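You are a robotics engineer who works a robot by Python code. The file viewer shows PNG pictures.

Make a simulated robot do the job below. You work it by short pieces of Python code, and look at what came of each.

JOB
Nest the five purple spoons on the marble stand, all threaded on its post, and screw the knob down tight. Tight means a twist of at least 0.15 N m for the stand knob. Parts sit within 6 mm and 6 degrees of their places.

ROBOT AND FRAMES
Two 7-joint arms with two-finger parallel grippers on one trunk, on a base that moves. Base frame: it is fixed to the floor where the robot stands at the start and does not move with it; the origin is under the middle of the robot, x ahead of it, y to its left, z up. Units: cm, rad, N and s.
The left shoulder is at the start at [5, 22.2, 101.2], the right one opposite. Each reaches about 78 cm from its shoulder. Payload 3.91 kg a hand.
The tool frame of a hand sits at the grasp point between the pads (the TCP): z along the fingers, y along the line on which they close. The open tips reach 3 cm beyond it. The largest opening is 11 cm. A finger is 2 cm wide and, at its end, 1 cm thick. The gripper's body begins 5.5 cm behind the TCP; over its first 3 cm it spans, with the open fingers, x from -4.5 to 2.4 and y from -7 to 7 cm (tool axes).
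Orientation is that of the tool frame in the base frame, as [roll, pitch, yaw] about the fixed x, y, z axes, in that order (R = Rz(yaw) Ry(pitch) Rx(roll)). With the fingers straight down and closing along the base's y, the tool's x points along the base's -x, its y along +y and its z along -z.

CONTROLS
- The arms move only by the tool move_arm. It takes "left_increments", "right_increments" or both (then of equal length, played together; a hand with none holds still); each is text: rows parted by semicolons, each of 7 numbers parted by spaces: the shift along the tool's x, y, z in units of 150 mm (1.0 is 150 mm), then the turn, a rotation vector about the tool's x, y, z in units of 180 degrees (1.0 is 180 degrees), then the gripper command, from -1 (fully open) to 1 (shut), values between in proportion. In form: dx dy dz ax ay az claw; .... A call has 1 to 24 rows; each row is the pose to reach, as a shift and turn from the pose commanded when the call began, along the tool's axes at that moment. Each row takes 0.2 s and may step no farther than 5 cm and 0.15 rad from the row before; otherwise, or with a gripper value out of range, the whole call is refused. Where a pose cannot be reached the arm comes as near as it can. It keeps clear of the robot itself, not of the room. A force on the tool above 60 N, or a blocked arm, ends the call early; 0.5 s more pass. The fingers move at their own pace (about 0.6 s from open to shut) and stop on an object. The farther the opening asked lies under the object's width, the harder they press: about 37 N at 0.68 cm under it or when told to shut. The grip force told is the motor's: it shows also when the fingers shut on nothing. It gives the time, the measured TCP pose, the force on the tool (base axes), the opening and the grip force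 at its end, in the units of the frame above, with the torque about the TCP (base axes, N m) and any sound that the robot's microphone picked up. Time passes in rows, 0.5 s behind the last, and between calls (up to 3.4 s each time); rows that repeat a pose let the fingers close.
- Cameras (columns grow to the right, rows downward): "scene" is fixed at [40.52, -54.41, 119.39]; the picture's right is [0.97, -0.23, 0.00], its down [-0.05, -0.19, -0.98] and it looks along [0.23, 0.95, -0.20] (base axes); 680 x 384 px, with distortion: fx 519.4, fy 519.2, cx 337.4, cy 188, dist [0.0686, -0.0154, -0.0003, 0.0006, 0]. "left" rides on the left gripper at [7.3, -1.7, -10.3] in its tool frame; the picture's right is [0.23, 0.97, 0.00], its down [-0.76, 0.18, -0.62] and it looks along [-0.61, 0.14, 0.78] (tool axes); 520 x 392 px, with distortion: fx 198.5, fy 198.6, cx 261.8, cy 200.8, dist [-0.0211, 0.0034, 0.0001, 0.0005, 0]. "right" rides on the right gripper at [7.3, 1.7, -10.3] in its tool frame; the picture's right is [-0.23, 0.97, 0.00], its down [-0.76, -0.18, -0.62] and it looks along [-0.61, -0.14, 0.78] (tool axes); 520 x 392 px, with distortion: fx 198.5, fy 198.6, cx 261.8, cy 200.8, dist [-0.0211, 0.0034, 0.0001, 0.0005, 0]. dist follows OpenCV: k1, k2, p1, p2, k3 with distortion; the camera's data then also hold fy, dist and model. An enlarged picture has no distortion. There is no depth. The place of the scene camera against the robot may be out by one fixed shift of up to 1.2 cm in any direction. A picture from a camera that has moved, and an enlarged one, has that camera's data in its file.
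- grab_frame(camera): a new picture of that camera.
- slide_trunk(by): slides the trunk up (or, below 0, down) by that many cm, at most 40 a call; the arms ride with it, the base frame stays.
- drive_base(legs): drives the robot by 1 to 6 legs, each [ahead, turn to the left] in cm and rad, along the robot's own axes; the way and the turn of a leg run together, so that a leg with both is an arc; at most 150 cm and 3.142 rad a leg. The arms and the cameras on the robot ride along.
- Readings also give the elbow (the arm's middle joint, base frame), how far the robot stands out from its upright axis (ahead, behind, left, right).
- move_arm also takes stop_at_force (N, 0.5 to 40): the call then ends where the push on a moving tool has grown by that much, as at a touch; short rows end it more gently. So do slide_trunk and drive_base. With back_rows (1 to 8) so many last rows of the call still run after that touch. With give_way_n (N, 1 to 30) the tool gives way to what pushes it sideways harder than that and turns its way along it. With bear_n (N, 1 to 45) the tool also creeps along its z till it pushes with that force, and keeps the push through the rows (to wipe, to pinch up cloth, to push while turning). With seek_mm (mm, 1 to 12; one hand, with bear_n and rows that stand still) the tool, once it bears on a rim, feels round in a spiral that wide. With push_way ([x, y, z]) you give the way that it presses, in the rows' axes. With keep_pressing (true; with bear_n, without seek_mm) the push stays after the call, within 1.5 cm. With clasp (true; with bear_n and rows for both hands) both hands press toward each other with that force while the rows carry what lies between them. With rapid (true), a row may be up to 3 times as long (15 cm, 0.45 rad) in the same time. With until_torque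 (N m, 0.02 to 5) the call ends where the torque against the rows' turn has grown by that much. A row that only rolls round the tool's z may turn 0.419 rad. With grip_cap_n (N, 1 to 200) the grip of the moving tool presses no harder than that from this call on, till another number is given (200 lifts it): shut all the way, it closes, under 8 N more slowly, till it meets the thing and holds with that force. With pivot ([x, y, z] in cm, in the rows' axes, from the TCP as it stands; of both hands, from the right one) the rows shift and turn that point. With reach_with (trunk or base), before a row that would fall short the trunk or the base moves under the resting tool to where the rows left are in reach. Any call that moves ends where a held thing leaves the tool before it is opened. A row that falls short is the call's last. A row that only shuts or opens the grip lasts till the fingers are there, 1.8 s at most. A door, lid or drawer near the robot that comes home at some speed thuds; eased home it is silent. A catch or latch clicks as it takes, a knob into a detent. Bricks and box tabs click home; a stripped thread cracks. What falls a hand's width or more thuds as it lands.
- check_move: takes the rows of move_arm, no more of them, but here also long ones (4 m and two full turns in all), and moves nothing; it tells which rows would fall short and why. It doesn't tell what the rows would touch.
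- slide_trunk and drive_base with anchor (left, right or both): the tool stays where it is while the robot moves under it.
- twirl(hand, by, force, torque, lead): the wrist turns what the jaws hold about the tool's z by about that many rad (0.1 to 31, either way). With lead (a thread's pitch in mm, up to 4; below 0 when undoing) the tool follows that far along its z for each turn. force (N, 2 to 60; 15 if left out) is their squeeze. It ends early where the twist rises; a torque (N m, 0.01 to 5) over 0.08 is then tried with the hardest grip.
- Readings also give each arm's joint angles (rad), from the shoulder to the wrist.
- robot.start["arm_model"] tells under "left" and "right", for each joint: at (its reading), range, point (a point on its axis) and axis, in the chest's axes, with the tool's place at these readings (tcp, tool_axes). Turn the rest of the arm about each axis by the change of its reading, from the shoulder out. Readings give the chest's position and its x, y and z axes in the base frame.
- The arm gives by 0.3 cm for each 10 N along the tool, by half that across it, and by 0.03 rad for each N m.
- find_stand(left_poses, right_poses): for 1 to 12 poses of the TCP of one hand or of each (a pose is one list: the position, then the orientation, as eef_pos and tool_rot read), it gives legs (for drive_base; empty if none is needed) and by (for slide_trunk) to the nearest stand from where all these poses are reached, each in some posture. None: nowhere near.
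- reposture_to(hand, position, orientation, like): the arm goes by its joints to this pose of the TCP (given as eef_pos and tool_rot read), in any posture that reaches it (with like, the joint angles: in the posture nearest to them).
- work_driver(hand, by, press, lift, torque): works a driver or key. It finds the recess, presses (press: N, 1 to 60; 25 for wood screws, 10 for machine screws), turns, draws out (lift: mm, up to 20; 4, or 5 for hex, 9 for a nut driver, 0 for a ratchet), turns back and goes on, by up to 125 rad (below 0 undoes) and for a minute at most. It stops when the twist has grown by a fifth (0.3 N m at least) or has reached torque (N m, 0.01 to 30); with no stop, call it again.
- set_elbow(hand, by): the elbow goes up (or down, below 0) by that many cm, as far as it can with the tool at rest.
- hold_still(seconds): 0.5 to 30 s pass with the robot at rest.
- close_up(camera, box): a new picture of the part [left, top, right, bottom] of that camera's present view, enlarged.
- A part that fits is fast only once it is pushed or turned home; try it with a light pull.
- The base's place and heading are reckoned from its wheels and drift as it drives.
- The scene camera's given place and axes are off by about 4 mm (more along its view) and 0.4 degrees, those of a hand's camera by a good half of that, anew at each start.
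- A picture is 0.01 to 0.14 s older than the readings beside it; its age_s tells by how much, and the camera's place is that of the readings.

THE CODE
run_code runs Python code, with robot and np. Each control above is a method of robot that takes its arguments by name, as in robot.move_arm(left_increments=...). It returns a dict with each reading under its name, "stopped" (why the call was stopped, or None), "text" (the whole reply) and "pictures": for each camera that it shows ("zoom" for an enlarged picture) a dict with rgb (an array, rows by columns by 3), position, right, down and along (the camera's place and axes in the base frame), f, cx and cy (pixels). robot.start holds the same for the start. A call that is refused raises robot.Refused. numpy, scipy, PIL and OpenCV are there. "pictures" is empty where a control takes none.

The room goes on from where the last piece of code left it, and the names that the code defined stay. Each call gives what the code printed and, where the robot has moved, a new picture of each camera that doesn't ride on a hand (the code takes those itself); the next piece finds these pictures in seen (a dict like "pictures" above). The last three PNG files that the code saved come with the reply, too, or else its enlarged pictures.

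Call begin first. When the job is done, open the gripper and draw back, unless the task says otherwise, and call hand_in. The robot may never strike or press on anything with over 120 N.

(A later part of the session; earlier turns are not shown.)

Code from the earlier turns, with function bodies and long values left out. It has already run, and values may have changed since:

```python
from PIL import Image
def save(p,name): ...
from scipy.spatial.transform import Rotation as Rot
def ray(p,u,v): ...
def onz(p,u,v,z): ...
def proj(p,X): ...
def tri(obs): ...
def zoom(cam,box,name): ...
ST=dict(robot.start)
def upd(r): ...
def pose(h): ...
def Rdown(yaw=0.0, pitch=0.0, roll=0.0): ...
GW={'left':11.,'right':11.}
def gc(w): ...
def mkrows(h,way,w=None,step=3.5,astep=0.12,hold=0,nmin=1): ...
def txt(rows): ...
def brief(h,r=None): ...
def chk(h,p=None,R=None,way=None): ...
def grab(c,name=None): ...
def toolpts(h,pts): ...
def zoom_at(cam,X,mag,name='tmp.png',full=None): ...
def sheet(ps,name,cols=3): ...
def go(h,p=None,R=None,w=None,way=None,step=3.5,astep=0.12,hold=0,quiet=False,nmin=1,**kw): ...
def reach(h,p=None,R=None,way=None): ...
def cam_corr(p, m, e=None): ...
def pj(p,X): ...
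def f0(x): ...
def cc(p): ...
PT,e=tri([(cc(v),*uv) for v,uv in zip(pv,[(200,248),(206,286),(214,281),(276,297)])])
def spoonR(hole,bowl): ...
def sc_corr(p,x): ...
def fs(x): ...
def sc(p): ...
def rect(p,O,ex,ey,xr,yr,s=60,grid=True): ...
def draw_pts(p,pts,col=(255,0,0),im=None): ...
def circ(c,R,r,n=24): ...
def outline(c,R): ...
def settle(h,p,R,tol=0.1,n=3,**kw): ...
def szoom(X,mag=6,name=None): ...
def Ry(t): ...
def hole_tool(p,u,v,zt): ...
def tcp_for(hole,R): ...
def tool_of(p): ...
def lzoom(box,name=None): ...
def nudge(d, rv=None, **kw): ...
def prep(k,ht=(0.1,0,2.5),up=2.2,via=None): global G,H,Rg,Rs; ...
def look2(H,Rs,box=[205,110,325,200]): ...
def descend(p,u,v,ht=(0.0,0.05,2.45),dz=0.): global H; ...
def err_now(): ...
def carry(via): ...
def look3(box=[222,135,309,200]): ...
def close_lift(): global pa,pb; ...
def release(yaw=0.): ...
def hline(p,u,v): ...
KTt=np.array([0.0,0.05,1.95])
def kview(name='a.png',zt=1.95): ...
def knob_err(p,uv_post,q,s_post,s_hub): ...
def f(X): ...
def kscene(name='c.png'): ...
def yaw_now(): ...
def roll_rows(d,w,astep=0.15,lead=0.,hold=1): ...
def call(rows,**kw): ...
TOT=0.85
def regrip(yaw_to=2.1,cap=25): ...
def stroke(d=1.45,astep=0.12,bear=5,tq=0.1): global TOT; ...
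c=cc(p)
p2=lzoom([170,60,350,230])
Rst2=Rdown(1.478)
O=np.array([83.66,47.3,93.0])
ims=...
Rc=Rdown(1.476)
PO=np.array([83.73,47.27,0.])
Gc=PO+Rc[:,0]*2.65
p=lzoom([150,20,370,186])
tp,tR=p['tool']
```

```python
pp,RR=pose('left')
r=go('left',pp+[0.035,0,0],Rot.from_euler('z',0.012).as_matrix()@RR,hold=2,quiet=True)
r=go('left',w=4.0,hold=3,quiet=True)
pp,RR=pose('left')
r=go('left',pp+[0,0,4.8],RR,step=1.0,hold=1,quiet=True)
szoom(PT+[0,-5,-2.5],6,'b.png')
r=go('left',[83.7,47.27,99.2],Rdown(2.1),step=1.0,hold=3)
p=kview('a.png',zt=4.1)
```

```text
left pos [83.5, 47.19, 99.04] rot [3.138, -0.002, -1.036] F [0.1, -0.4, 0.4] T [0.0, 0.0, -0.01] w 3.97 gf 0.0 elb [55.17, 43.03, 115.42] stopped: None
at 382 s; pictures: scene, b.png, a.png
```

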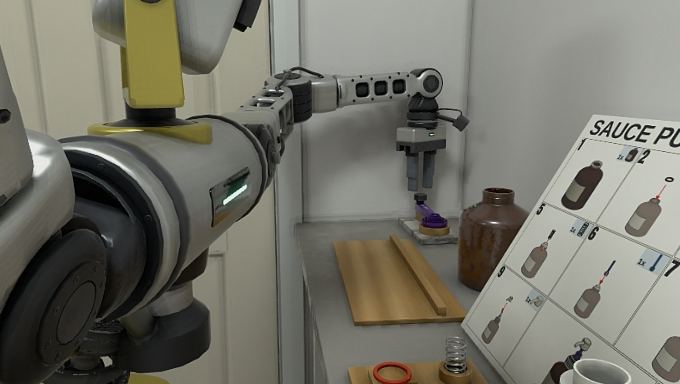

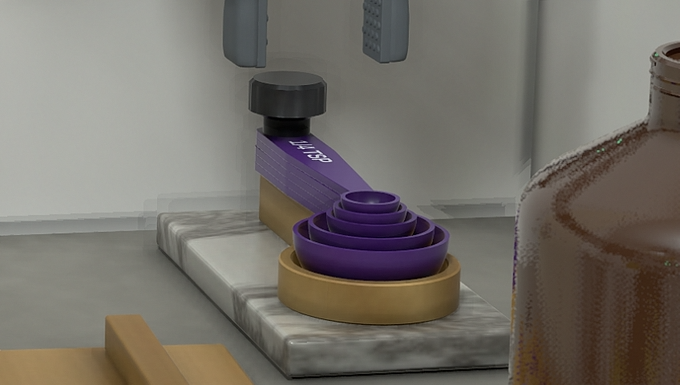

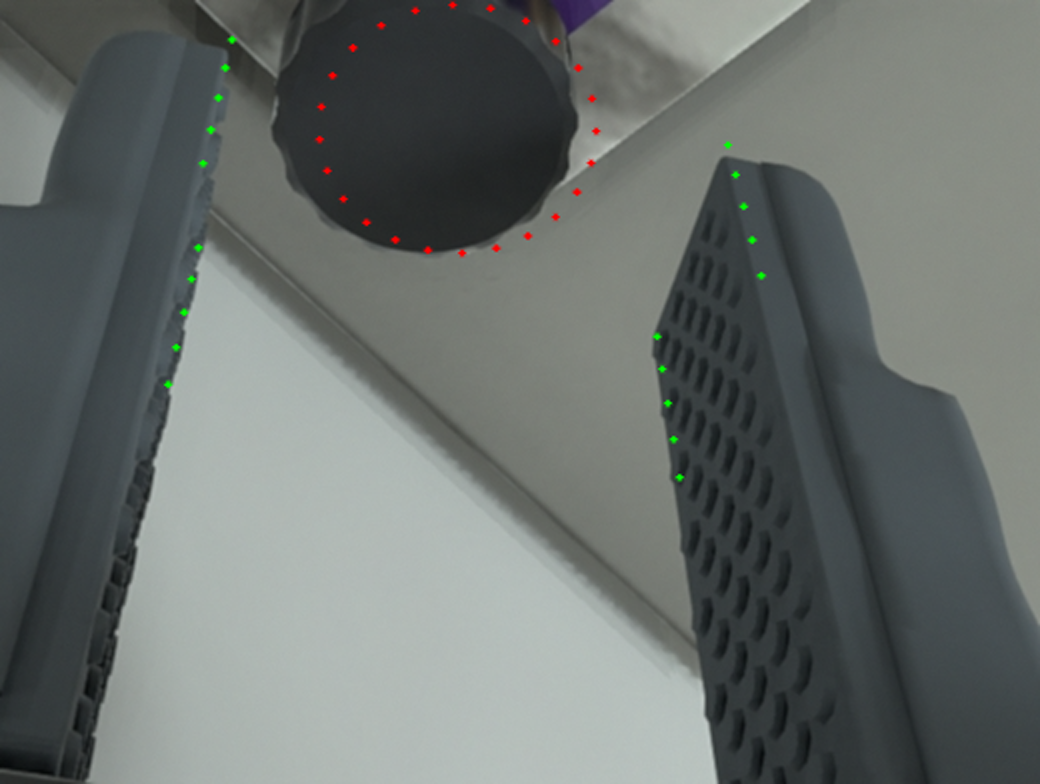

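```python
tp,tR=p['tool']; Kn=onz(cc(p),212,62.5,95.0); d=Kn-tR@KTt-tp; print(Kn,d)
pp,RR=pose('left')
r=go('left',pp+[d[0],d[1],-0.5],Rdown(2.1),hold=1,quiet=True)
r=go('left',pp+d+[0,0,0.05],Rdown(2.1),step=0.3,hold=3,stop_at_force=3)
p=kview(); kscene()
```

```text
[83.8   47.248 95.   ] [ 0.316  0.072 -2.018]
left pos [83.91, 47.19, 97.08] rot [3.136, -0.004, -1.041] F [-0.3, 0.4, 0.6] T [-0.01, -0.01, 0.01] w 3.97 gf 0.0 elb [55.53, 42.98, 114.81] stopped: None
at 384 s; pictures: scene, a.png, c.png
```

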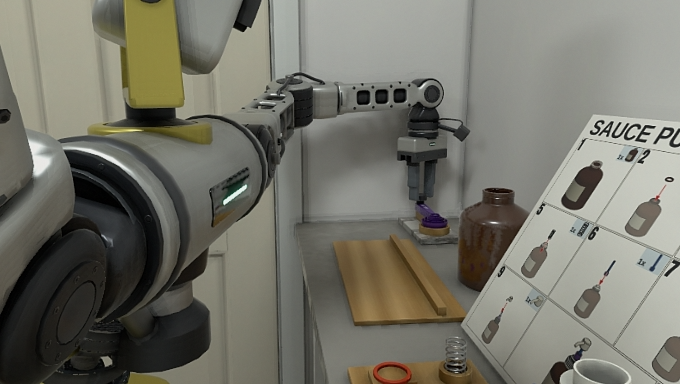

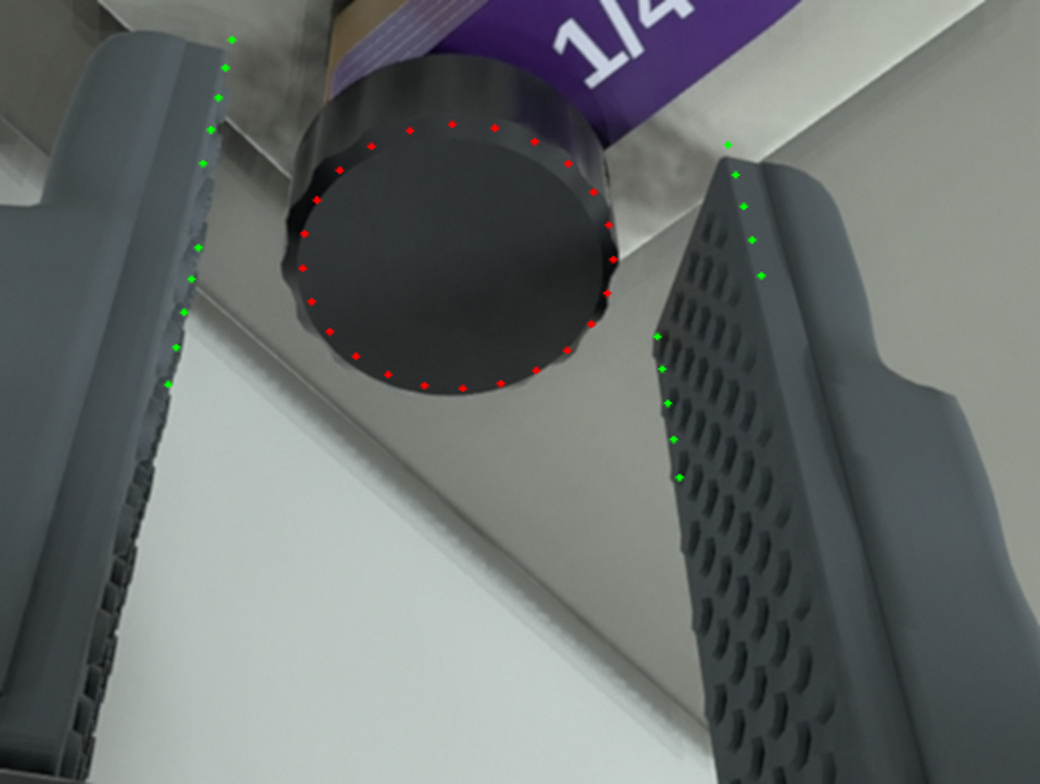

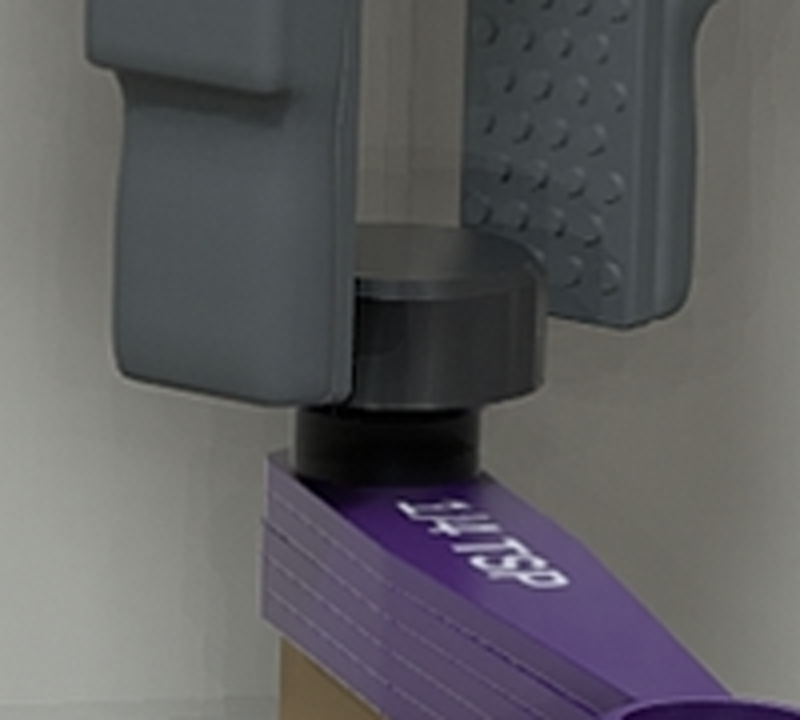

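```python
GW['left']=0
call(txt([[0,0,0,0,0,0,1]]*3),grip_cap_n=36)
r=stroke(d=1.4,astep=0.065,bear=12,tq=0.09)
print(TOT); kscene(); szoom(PT+[0,-5,-2.5],6,'b.png')
```

```text
yaw 2.10 pos [83.89, 47.19, 97.09] F [0.2, -0.2, 0.4] T [0.06, 0.03, 0.05] w 2.66 elb [55.53, 42.98, 114.81] []
yaw 0.70 pos [83.72, 47.24, 97.04] F [-6.1, 2.6, 11.9] T [0.03, 0.12, 0.02] w 2.66 elb [55.41, 43.68, 112.9] []
19.639999999999997
at 390 s; pictures: scene, c.png, b.png
```

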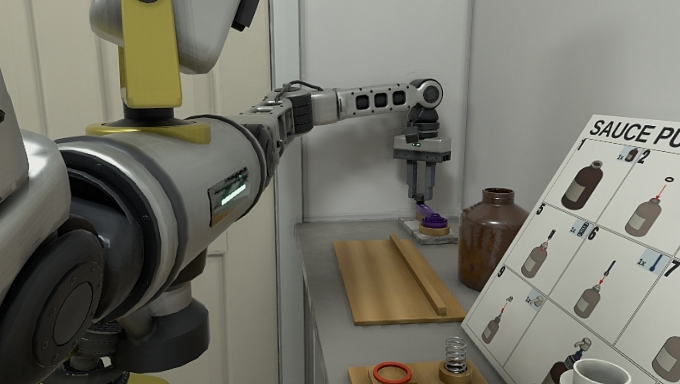

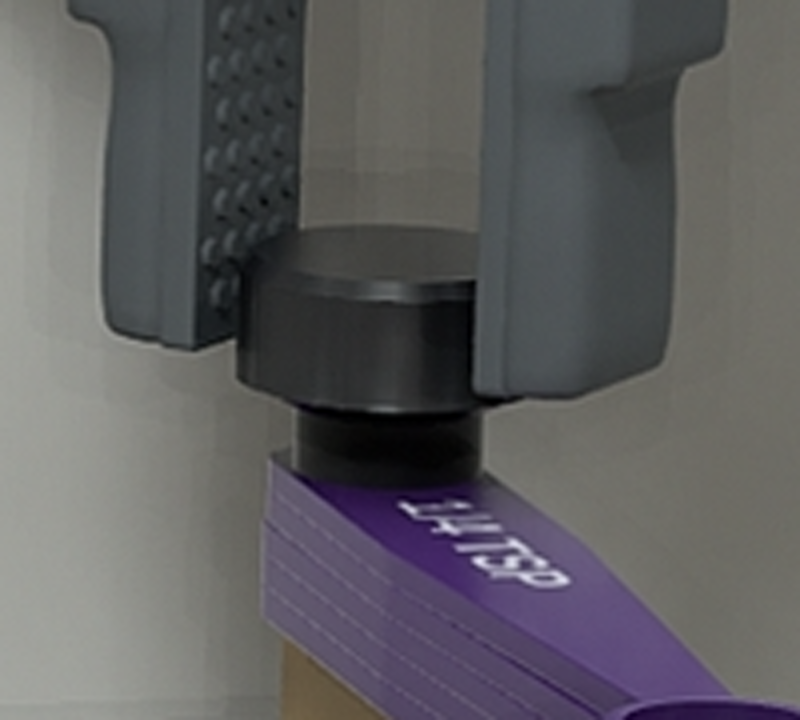

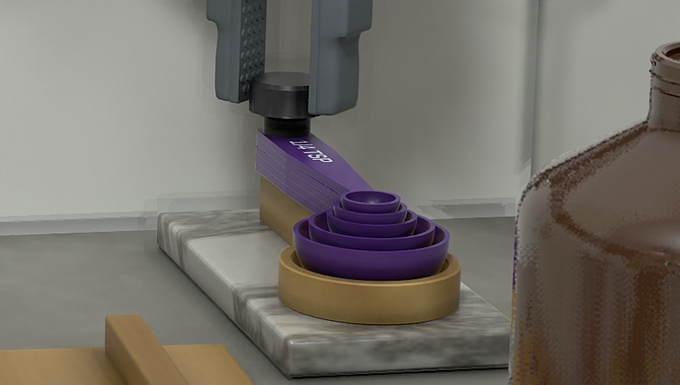

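```python
KC=np.array([83.72,47.27,97.0])
def regrip(yaw_to=2.1,cap=36):
    call(txt([[0,0,-0.2/15,0,0,0,1],[0,0,-0.3/15,0,0,0,gc(3.8)],[0,0,-0.8/15,0,0,0,gc(3.8)],[0,0,-0.8/15,0,0,0,gc(3.8)]]))
    GW['left']=3.8
    r=go('left',KC+[0,0,0.8],Rdown(yaw_to),astep=0.14,hold=1,quiet=True,stop_at_force=5)
    if r['stopped']: return r
    r=go('left',KC+[0,0,0.05],Rdown(yaw_to),step=0.3,hold=2,quiet=True,stop_at_force=4)
    if r['stopped']: return r
    GW['left']=0
    return call(txt([[0,0,0,0,0,0,1]]*3),grip_cap_n=cap)
r=regrip()
if not r['stopped']: r=stroke(d=1.4,astep=0.065,bear=12,tq=0.09)
print(TOT); kscene(); szoom(PT+[0,-5,-2.5],6,'b.png')
```

```text
yaw 0.70 pos [83.86, 47.21, 97.17] F [0.1, -0.9, 0.1] T [0.01, -0.03, 0.02] w 3.75 elb [55.67, 43.15, 113.12] []
yaw 2.10 pos [83.7, 47.49, 97.01] F [-2.1, -0.8, -0.4] T [0.01, -0.01, -0.03] w 2.65 elb [55.08, 43.53, 113.55] []
yaw 0.70 pos [83.68, 47.49, 96.96] F [-1.3, 1.0, 12.1] T [0.06, 0.03, 0.04] w 2.65 elb [55.59, 43.36, 112.51] []
21.034
at 401 s; pictures: scene, c.png, b.png
```

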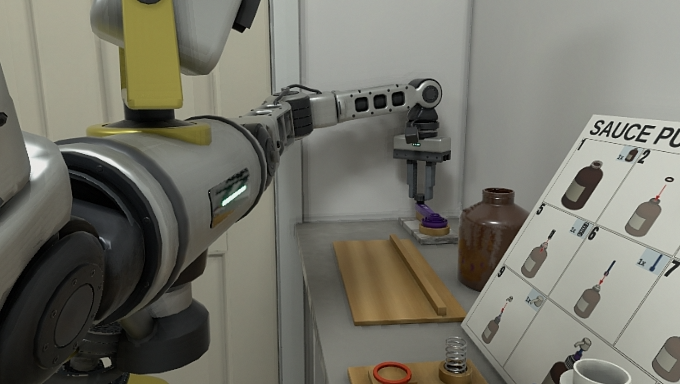

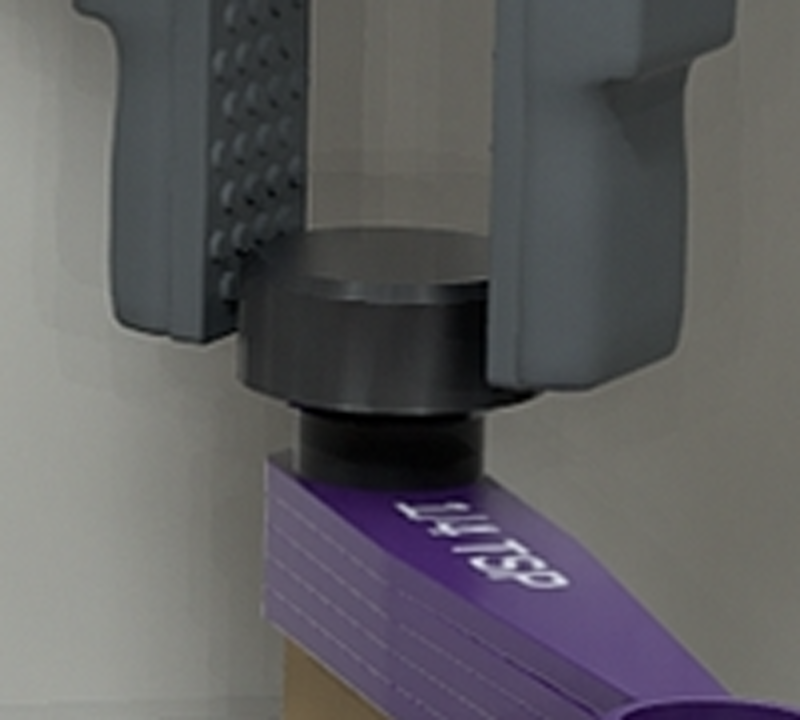

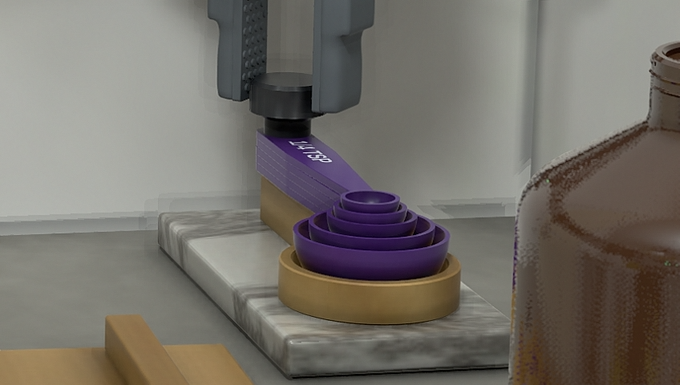

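```python
r=regrip()
if not r['stopped']: r=stroke(d=1.4,astep=0.065,bear=12,tq=0.09)
print(TOT); kscene(); szoom(PT+[0,-5,-2.5],6,'b.png')
```

```text
yaw 0.70 pos [83.85, 47.3, 97.08] F [0.1, -0.1, 0.9] T [0.01, -0.05, 0.02] w 3.77 elb [55.19, 43.38, 112.63] []
yaw 2.10 pos [83.71, 47.17, 96.97] F [-0.5, 1.4, 1.1] T [0.06, -0.02, 0.0] w 2.64 elb [55.1, 43.2, 112.85] []
yaw 0.70 pos [83.64, 47.22, 96.88] F [-5.7, 2.2, 12.7] T [0.06, 0.16, 0.02] w 2.63 elb [55.13, 43.95, 111.01] []
22.430999999999997
at 413 s; pictures: scene, c.png, b.png
```

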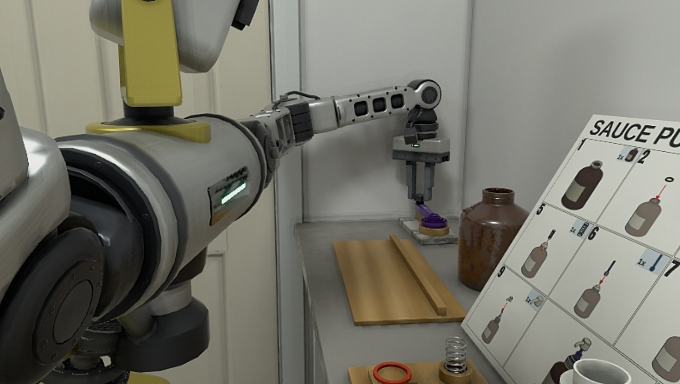

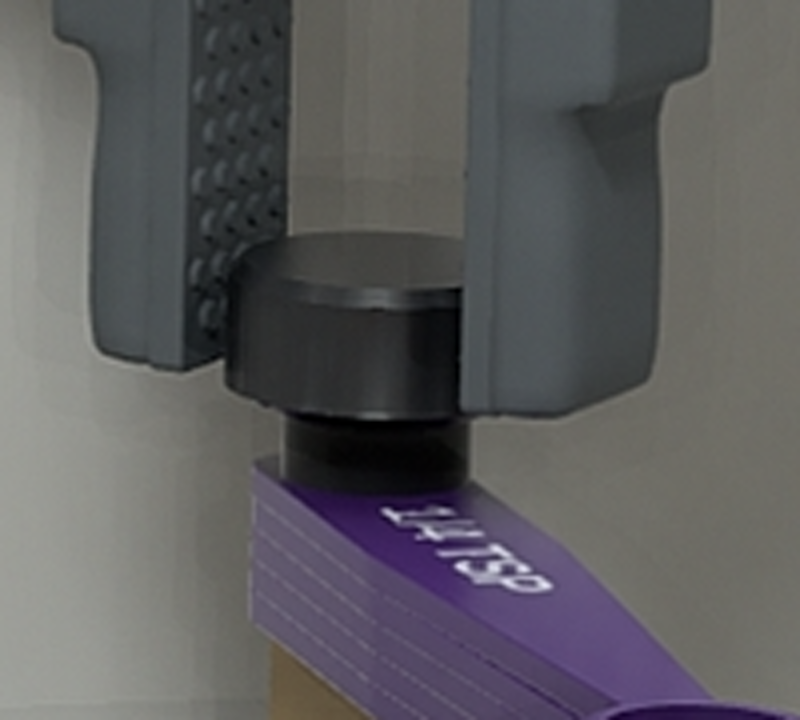

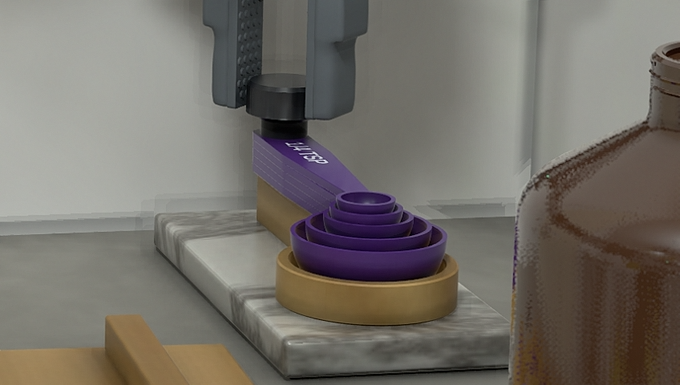

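```python
KC=np.array([83.66,47.24,96.95])
for i in range(2):
    r=regrip()
    if r['stopped']: break
    r=stroke(d=1.4,astep=0.065,bear=12,tq=0.09)
    if r['stopped'] or abs(ST['left_torque'][2])>0.07: break
print(TOT); kscene(); szoom(PT+[0,-5,-2.5],6,'b.png')
```

```text
yaw 0.70 pos [83.65, 47.19, 97.03] F [0.1, 0.1, 1.0] T [0.0, 0.0, 0.02] w 3.84 elb [55.31, 43.43, 111.36] []
yaw 2.10 pos [83.79, 47.26, 96.86] F [-1.6, -0.6, -0.6] T [-0.05, -0.03, -0.06] w 2.68 elb [55.55, 43.52, 111.65] []
yaw 0.71 pos [83.69, 47.27, 96.75] F [-7.2, 0.5, 11.8] T [0.04, 0.05, 0.05] w 2.64 elb [55.27, 43.67, 110.97] []
yaw 0.70 pos [83.7, 47.08, 96.83] F [0.4, -0.1, -0.3] T [-0.01, 0.04, 0.02] w 3.74 elb [55.52, 43.49, 111.42] []
yaw 2.10 pos [83.72, 47.39, 97.12] F [-0.2, 1.3, 0.1] T [0.01, -0.02, 0.02] w 2.7 elb [55.72, 43.54, 111.86] []
yaw 1.23 pos [83.55, 47.37, 96.94] F [1.7, 1.9, 2.5] T [0.04, 0.13, 0.01] w 2.7 elb [55.3, 43.48, 110.79] ['stopped in row 15 (left hand): the torque grew by the amount asked; the commanded pose is now the measured one']
24.703
at 439 s; pictures: scene, c.png, b.png
```

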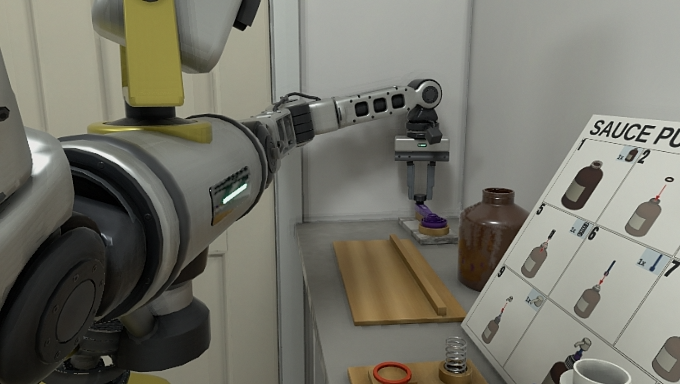

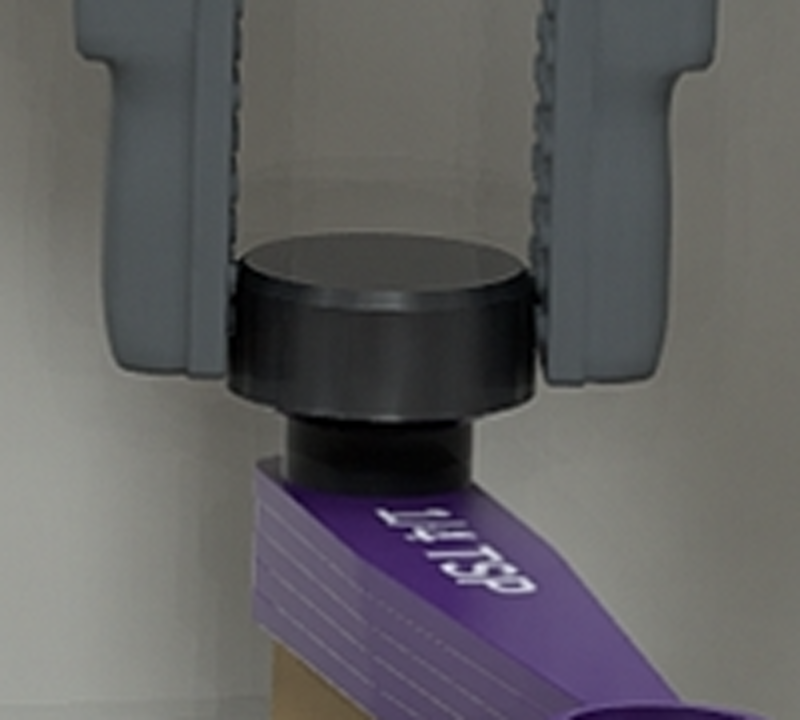

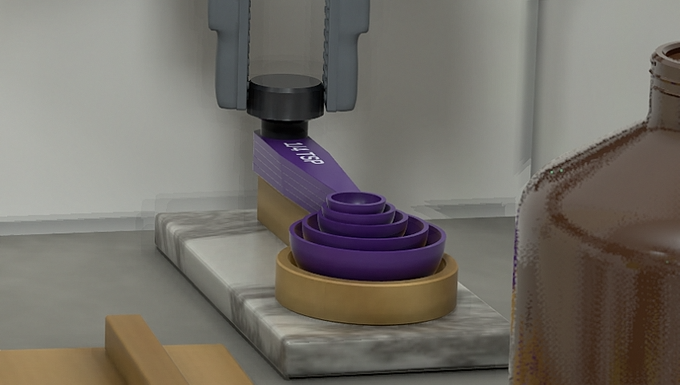

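```python
def fine(d,n,tq,bear=18,hold=3):
    global TOT
    y0=yaw_now()
    rows=[[0,0,0,0,0,0,1]]*4+[[0,0,0,0,0,d*i/n/np.pi,1] for i in range(1,n+1)]; rows+=[rows[-1]]*hold
    r=call(txt(rows),bear_n=bear,until_torque=tq); TOT+=y0-yaw_now(); print('  turned %.3f total %.3f'%(y0-yaw_now(),TOT)); return r
ims=[]
for i in range(3):
    r=fine(0.06,4,0.25)
    q=szoom(PT+[0,-5,-2.5],6,None); ims.append(q['rgb'][60:385,140:520])
    if r['stopped']: break
Image.fromarray(np.hstack(ims)).save('a.png')
```

```text
yaw 1.16 pos [83.52, 47.37, 96.9] F [-1.2, -1.4, 17.7] T [-0.03, -0.03, 0.02] w 2.7 elb [55.39, 43.73, 109.47] []
  turned 0.063 total 24.766
yaw 1.11 pos [83.52, 47.37, 96.9] F [-0.6, 0.1, 18.5] T [0.01, 0.04, 0.04] w 2.7 elb [55.5, 43.86, 109.49] []
  turned 0.056 total 24.822
yaw 1.05 pos [83.52, 47.38, 96.89] F [0.2, -0.5, 17.9] T [0.07, 0.07, 0.04] w 2.7 elb [55.24, 43.57, 109.94] []
  turned 0.062 total 24.884
at 447 s; pictures: scene, a.png
```

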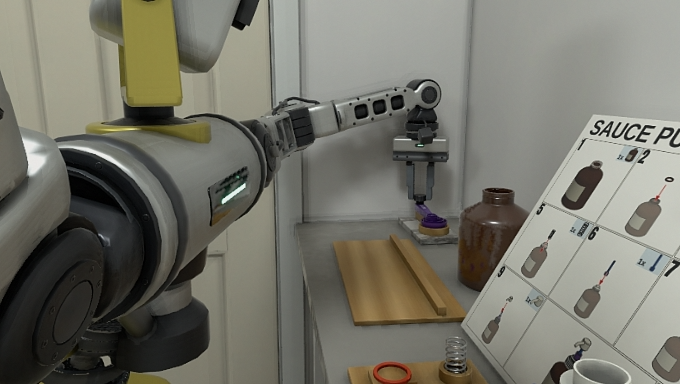

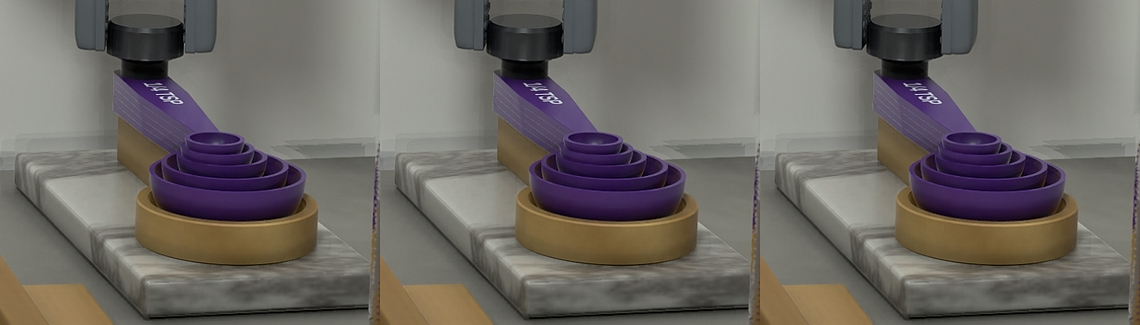

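```python
ims=[]
for i in range(3):
    r=fine(0.13,6,0.25,hold=5)
    q=szoom(PT+[0,-5,-2.5],6,None); ims.append(q['rgb'][60:385,140:520])
    if r['stopped']: break
Image.fromarray(np.hstack(ims)).save('a.png')
```

```text
yaw 0.92 pos [83.61, 47.35, 96.98] F [-2.8, -0.1, 18.0] T [-0.02, -0.05, 0.02] w 2.7 elb [55.44, 43.86, 109.81] []
  turned 0.128 total 25.012
yaw 0.79 pos [83.6, 47.36, 96.96] F [-0.9, 2.5, 18.0] T [-0.01, 0.01, 0.07] w 2.69 elb [55.51, 43.82, 109.63] []
  turned 0.130 total 25.142
yaw 0.66 pos [83.61, 47.37, 96.95] F [-1.4, 0.1, 18.0] T [0.01, 0.04, 0.05] w 2.69 elb [55.69, 43.96, 110.25] []
  turned 0.131 total 25.273
at 456 s; pictures: scene, a.png
```

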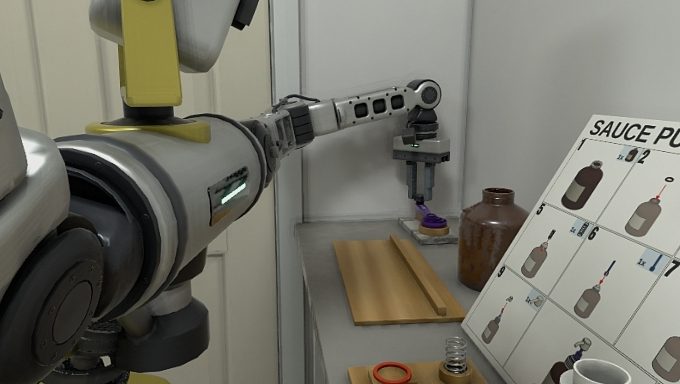

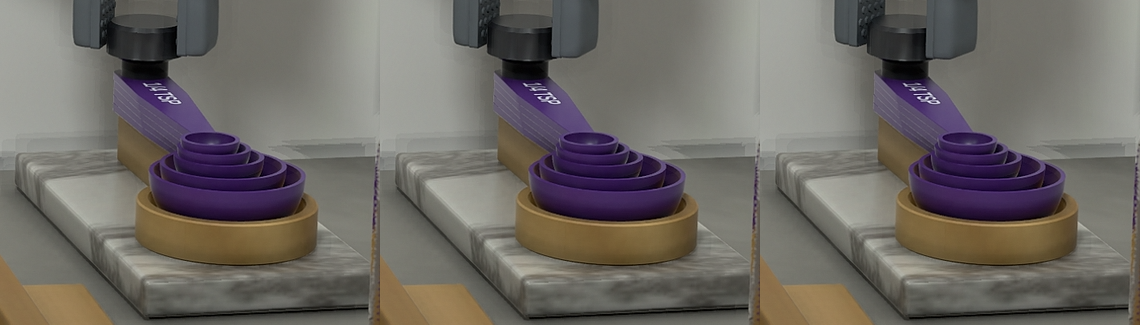

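```python
KC=np.array([83.62,47.3,96.92])
r=regrip()
ims=[]
if not r['stopped']:
  for i in range(4):
    r=fine(0.33,10,0.2,hold=5)
    q=szoom(PT+[0,-5,-2.5],6,None); ims.append(q['rgb'][60:385,140:520])
    if r['stopped'] or ST['left_torque'][2]>0.2: break
Image.fromarray(np.hstack(ims)).save('a.png')
```

```text
yaw 0.66 pos [83.69, 47.27, 96.61] F [-0.4, 0.5, -0.4] T [0.0, 0.01, 0.02] w 3.82 elb [55.55, 43.79, 110.67] []
yaw 2.10 pos [83.67, 47.33, 97.02] F [-0.4, -0.3, 0.6] T [-0.06, 0.03, 0.03] w 2.64 elb [55.29, 43.25, 113.67] []
yaw 1.78 pos [83.61, 47.24, 96.97] F [0.1, 0.4, 17.3] T [0.06, -0.05, 0.1] w 2.64 elb [55.03, 43.73, 112.9] []
  turned 0.323 total 25.596
yaw 1.44 pos [83.57, 47.24, 96.94] F [1.7, 1.5, 18.1] T [0.08, 0.03, 0.07] w 2.64 elb [55.27, 43.72, 112.44] []
  turned 0.333 total 25.929
yaw 1.11 pos [83.66, 47.27, 97.05] F [2.4, 0.7, 16.9] T [0.05, 0.0, 0.07] w 2.64 elb [55.26, 43.82, 110.88] []
  turned 0.331 total 26.260
yaw 0.78 pos [83.64, 47.28, 97.02] F [-1.8, 1.1, 16.3] T [0.03, -0.04, 0.09] w 2.64 elb [55.25, 43.73, 110.99] []
  turned 0.328 total 26.588
at 483 s; pictures: scene, a.png
```

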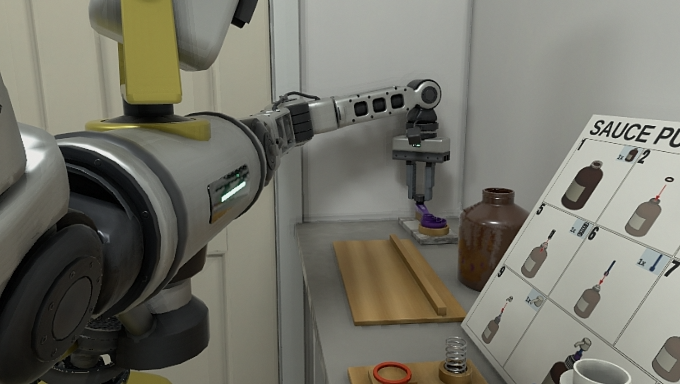

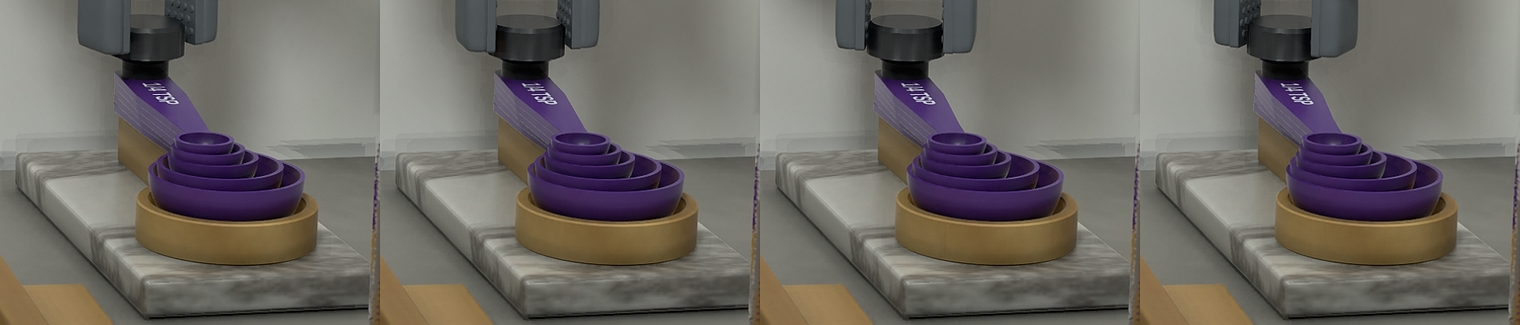

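```python
r=regrip()
ims=[]
if not r['stopped']:
  for i in range(4):
    r=fine(0.33,10,0.25,hold=5)
    q=szoom(PT+[0,-5,-2.5],6,None); ims.append(q['rgb'][60:385,140:520])
    if r['stopped'] or ST['left_torque'][2]>0.22: break
Image.fromarray(np.hstack(ims)).save('a.png')
```

```text
yaw 0.78 pos [83.78, 47.29, 96.53] F [0.6, 0.3, -0.2] T [0.0, 0.02, 0.01] w 3.84 elb [55.1, 43.29, 112.66] []
yaw 2.10 pos [83.75, 47.17, 96.97] F [-1.5, 1.4, 0.6] T [0.04, -0.03, -0.01] w 2.69 elb [54.7, 43.89, 113.4] []
yaw 1.77 pos [83.56, 47.33, 96.84] F [1.8, 2.1, 18.9] T [0.03, 0.06, -0.01] w 2.65 elb [55.15, 43.72, 112.64] []
  turned 0.328 total 26.916
yaw 1.70 pos [83.59, 47.34, 96.79] F [-2.5, -0.2, 1.2] T [-0.01, 0.0, -0.04] w 2.6 elb [54.9, 43.91, 112.52] ['stopped in row 7 (left hand): the torque grew by the amount asked; the commanded pose is now the measured one']
  turned 0.074 total 26.990
at 496 s; pictures: scene, a.png
```

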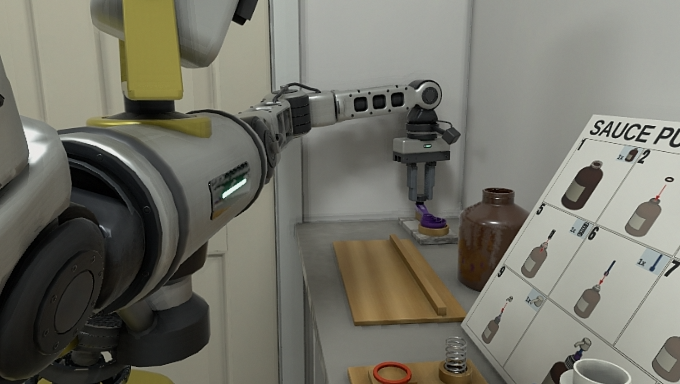

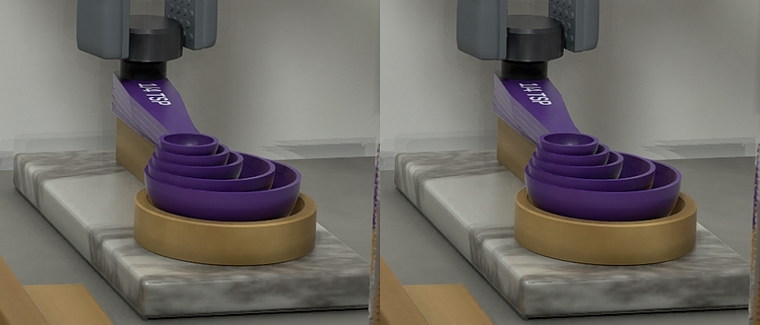

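```python
ps=[lzoom([215,150,305,218])]
for i in range(3):
    r=fine(0.03,3,0.4,hold=5)
    ps.append(lzoom([215,150,305,218]))
    if r['stopped'] or ST['left_torque'][2]>0.24: break
sheet(ps,'a.png',2); szoom(PT+[0,-5,-2.5],6,'b.png')
```

```text
yaw 1.67 pos [83.73, 47.14, 96.8] F [1.7, -0.3, 17.7] T [-0.05, 0.09, 0.12] w 2.6 elb [54.6, 43.7, 112.64] []
  turned 0.024 total 27.014
yaw 1.64 pos [83.74, 47.15, 96.78] F [-0.7, -2.9, 16.6] T [-0.04, 0.02, 0.12] w 2.6 elb [54.9, 43.92, 112.36] []
  turned 0.028 total 27.042
yaw 1.61 pos [83.72, 47.16, 96.77] F [0.3, -0.9, 17.4] T [-0.02, 0.06, 0.11] w 2.6 elb [54.82, 43.7, 112.5] []
  turned 0.037 total 27.079
at 504 s; pictures: scene, a.png, b.png
```

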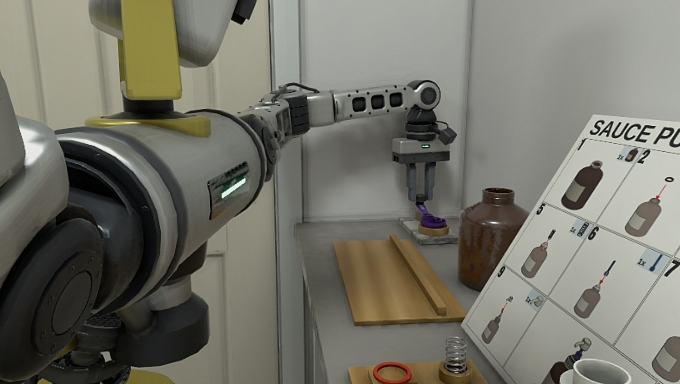

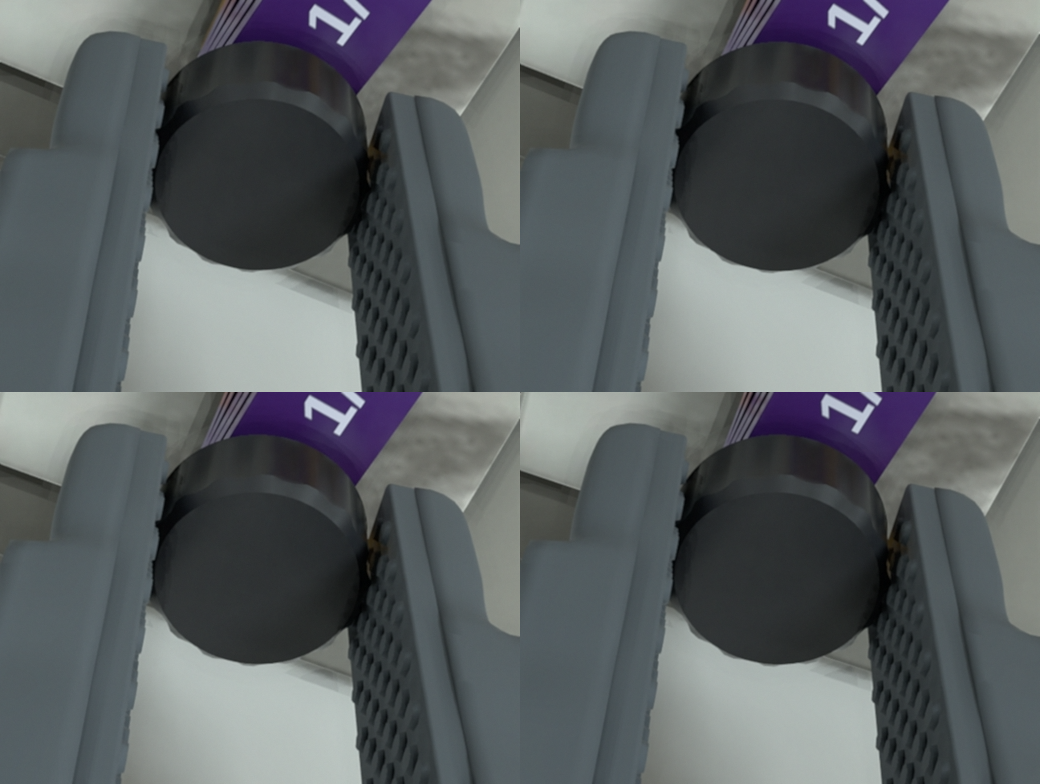

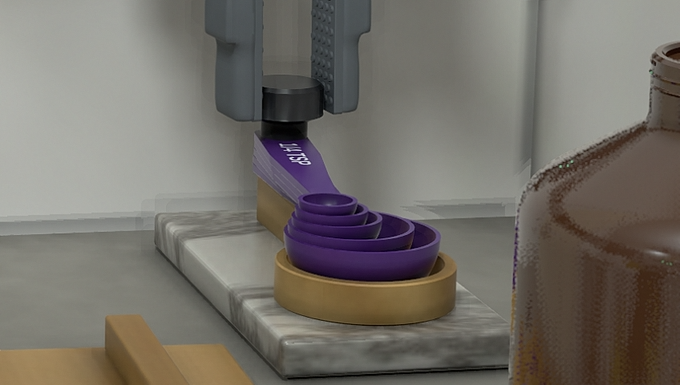

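```python
ims=[]
for i in range(4):
    r=fine(0.23,8,0.35,hold=4)
    q=szoom(PT+[0,-5,-2.5],6,None); ims.append(q['rgb'][60:385,140:520])
    if r['stopped'] or ST['left_torque'][2]>0.23: break
Image.fromarray(np.hstack(ims)).save('a.png'); print(r['text'])
```

```text
yaw 1.38 pos [83.56, 47.07, 96.65] F [-2.5, 0.5, 19.3] T [-0.06, 0.11, 0.14] w 2.6 elb [54.96, 43.94, 111.91] []
  turned 0.224 total 27.303
yaw 1.15 pos [83.53, 47.09, 96.61] F [-2.4, -2.3, 16.9] T [0.08, 0.04, 0.14] w 2.61 elb [54.66, 43.76, 111.93] []
  turned 0.229 total 27.532
yaw 1.04 pos [83.58, 47.25, 96.44] F [-0.4, -2.0, 4.1] T [0.02, 0.16, -0.07] w 2.61 elb [54.86, 43.7, 112.41] ['stopped in row 10 (left hand): the torque grew by the amount asked; the commanded pose is now the measured one']
  turned 0.114 total 27.646
clock: 516.4
left_eef_pos: [83.58, 47.25, 96.44]
left_tool_rot: [-3.131, 0.019, -2.102]
left_wrist_force: [-0.4, -2.0, 4.1]
left_torque: [0.02, 0.16, -0.07]
left_grip_width: 2.61
left_grasp_force: 37.6
left_joint angles: [0.278, 1.681, -0.202, 1.225, 1.634, -1.66, 0.997]
left_elbow: [54.86, 43.7, 112.41]
right_eef_pos: [52.52, -28.7, 127.23]
right_tool_rot: [3.14, -0.002, 1.307]
right_wrist_force: [-0.4, 0.8, 0.0]
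right_torque: [0.01, 0.0, 0.01]
right_grip_width: 10.99
right_grasp_force: 0.0
right_joint angles: [2.875, 0.639, -1.962, 1.606, -0.532, 1.984, -0.649]
right_elbow: [31.83, -43.67, 133.04]
left joints allow a turn about the tool's z of: [4.014, -1.92]
trunk travel left (down, up): [-33.3, 14.9]
robot x, y, heading: [32.02, -3.31, -0.325]
stands out: [38.2, 29.3, 68.9, 45.7]
chest position: [32.25, -3.37, 109.18]
chest axes: [[0.9471, -0.321, 0.0003], [0.321, 0.9471, 0.0006], [-0.0004, -0.0005, 1.0]]
stopped in row 10 (left hand): the torque grew by the amount asked; the commanded pose is now the measured one
at 516 s; pictures: scene, a.png
```

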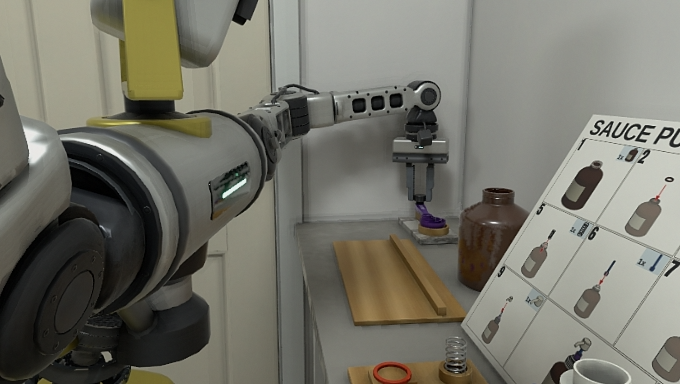

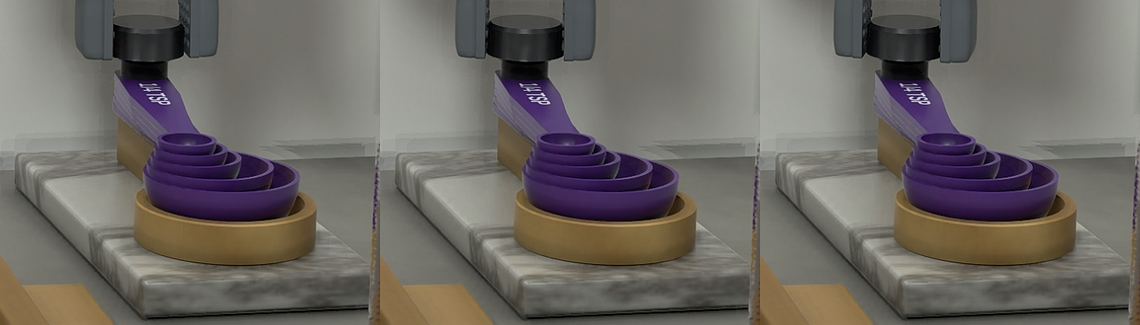

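```python
def regrip(yaw_to=2.1,cap=200,up=0.8):
    call(txt([[0,0,-0.3/15,0,0,0,1],[0,0,-0.5/15,0,0,0,gc(3.8)],[0,0,-(up+.3)/15,0,0,0,gc(3.8)],[0,0,-(up+.3)/15,0,0,0,gc(3.8)]]) if ST['left_wrist_force'][2]>8 else txt([[0,0,0,0,0,0,gc(3.8)],[0,0,-up/15,0,0,0,gc(3.8)],[0,0,-up/15,0,0,0,gc(3.8)]]))
    GW['left']=3.8
    r=go('left',KC+[0,0,0.8],None,hold=1,quiet=True)
    r=go('left',KC+[0,0,0.8],Rdown(yaw_to),astep=0.14,hold=1,quiet=True,stop_at_force=5)
    if r['stopped']: return r
    r=go('left',KC+[0,0,0.05],Rdown(yaw_to),step=0.3,hold=2,quiet=True,stop_at_force=4)
    if r['stopped']: return r
    GW['left']=0
    return call(txt([[0,0,0,0,0,0,1]]*3),grip_cap_n=cap)
KC=np.array([83.62,47.22,96.85])
r=regrip(cap=38)
ps=[lzoom([215,150,305,218])]
if not r['stopped']:
  for i in range(5):
    r=fine(0.12,6,0.45,bear=14,hold=4); ps.append(lzoom([215,150,305,218]))
    if r['stopped'] or ST['left_torque'][2]>0.23: break
sheet(ps,'a.png',3); szoom(PT+[0,-5,-2.5],6,'b.png')
```

```text
yaw 1.04 pos [83.57, 47.35, 97.21] F [-0.3, 0.2, -0.4] T [-0.01, -0.01, 0.04] w 3.84 elb [54.93, 43.7, 112.65] []
yaw 2.10 pos [83.63, 47.08, 96.94] F [0.2, 1.1, 0.2] T [0.04, -0.06, 0.01] w 2.65 elb [55.27, 43.29, 113.97] []
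yaw 2.08 pos [83.63, 47.08, 96.91] F [-3.8, -1.1, 2.1] T [0.01, 0.02, -0.02] w 2.65 elb [55.05, 43.45, 114.0] ['stopped in row 7 (left hand): the torque grew by the amount asked; the commanded pose is now the measured one']
  turned 0.014 total 27.660
at 524 s; pictures: scene, a.png, b.png
```

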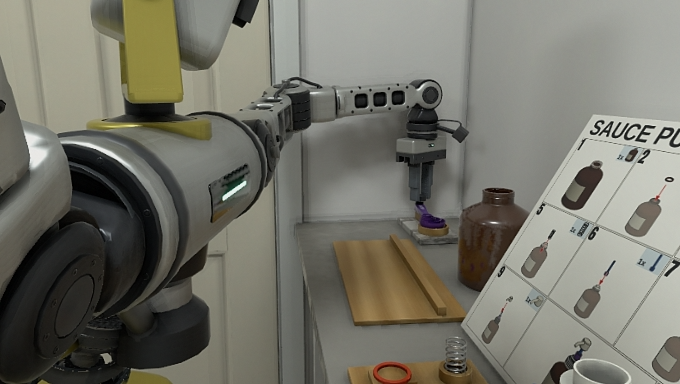

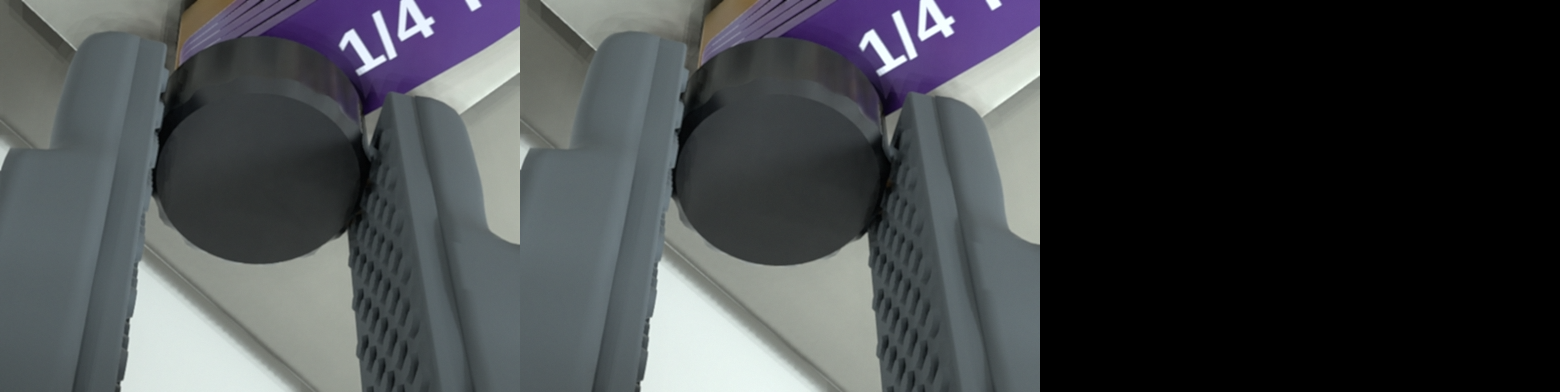

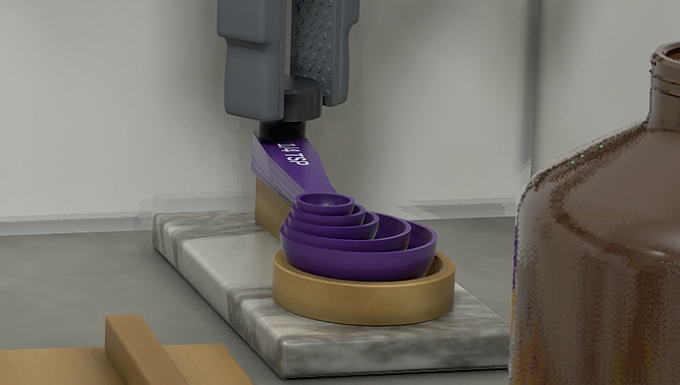

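```python
for i in range(5):
    r=fine(0.008,2,0.45,bear=14,hold=6)
    if r['stopped'] or ST['left_torque'][2]>0.24: break
ps.append(lzoom([215,150,305,218])); sheet(ps,'a.png',3); szoom(PT+[0,-5,-2.5],6,'b.png')
```

```text
yaw 2.09 pos [83.61, 47.07, 96.9] F [-0.4, 0.5, 12.6] T [-0.08, 0.2, 0.18] w 2.65 elb [54.88, 43.81, 113.8] []
  turned -0.002 total 27.658
yaw 2.08 pos [83.61, 47.07, 96.89] F [-2.7, -1.1, 13.8] T [-0.07, 0.07, 0.4] w 2.65 elb [55.01, 43.22, 113.58] []
  turned 0.006 total 27.664
at 530 s; pictures: scene, a.png, b.png
```

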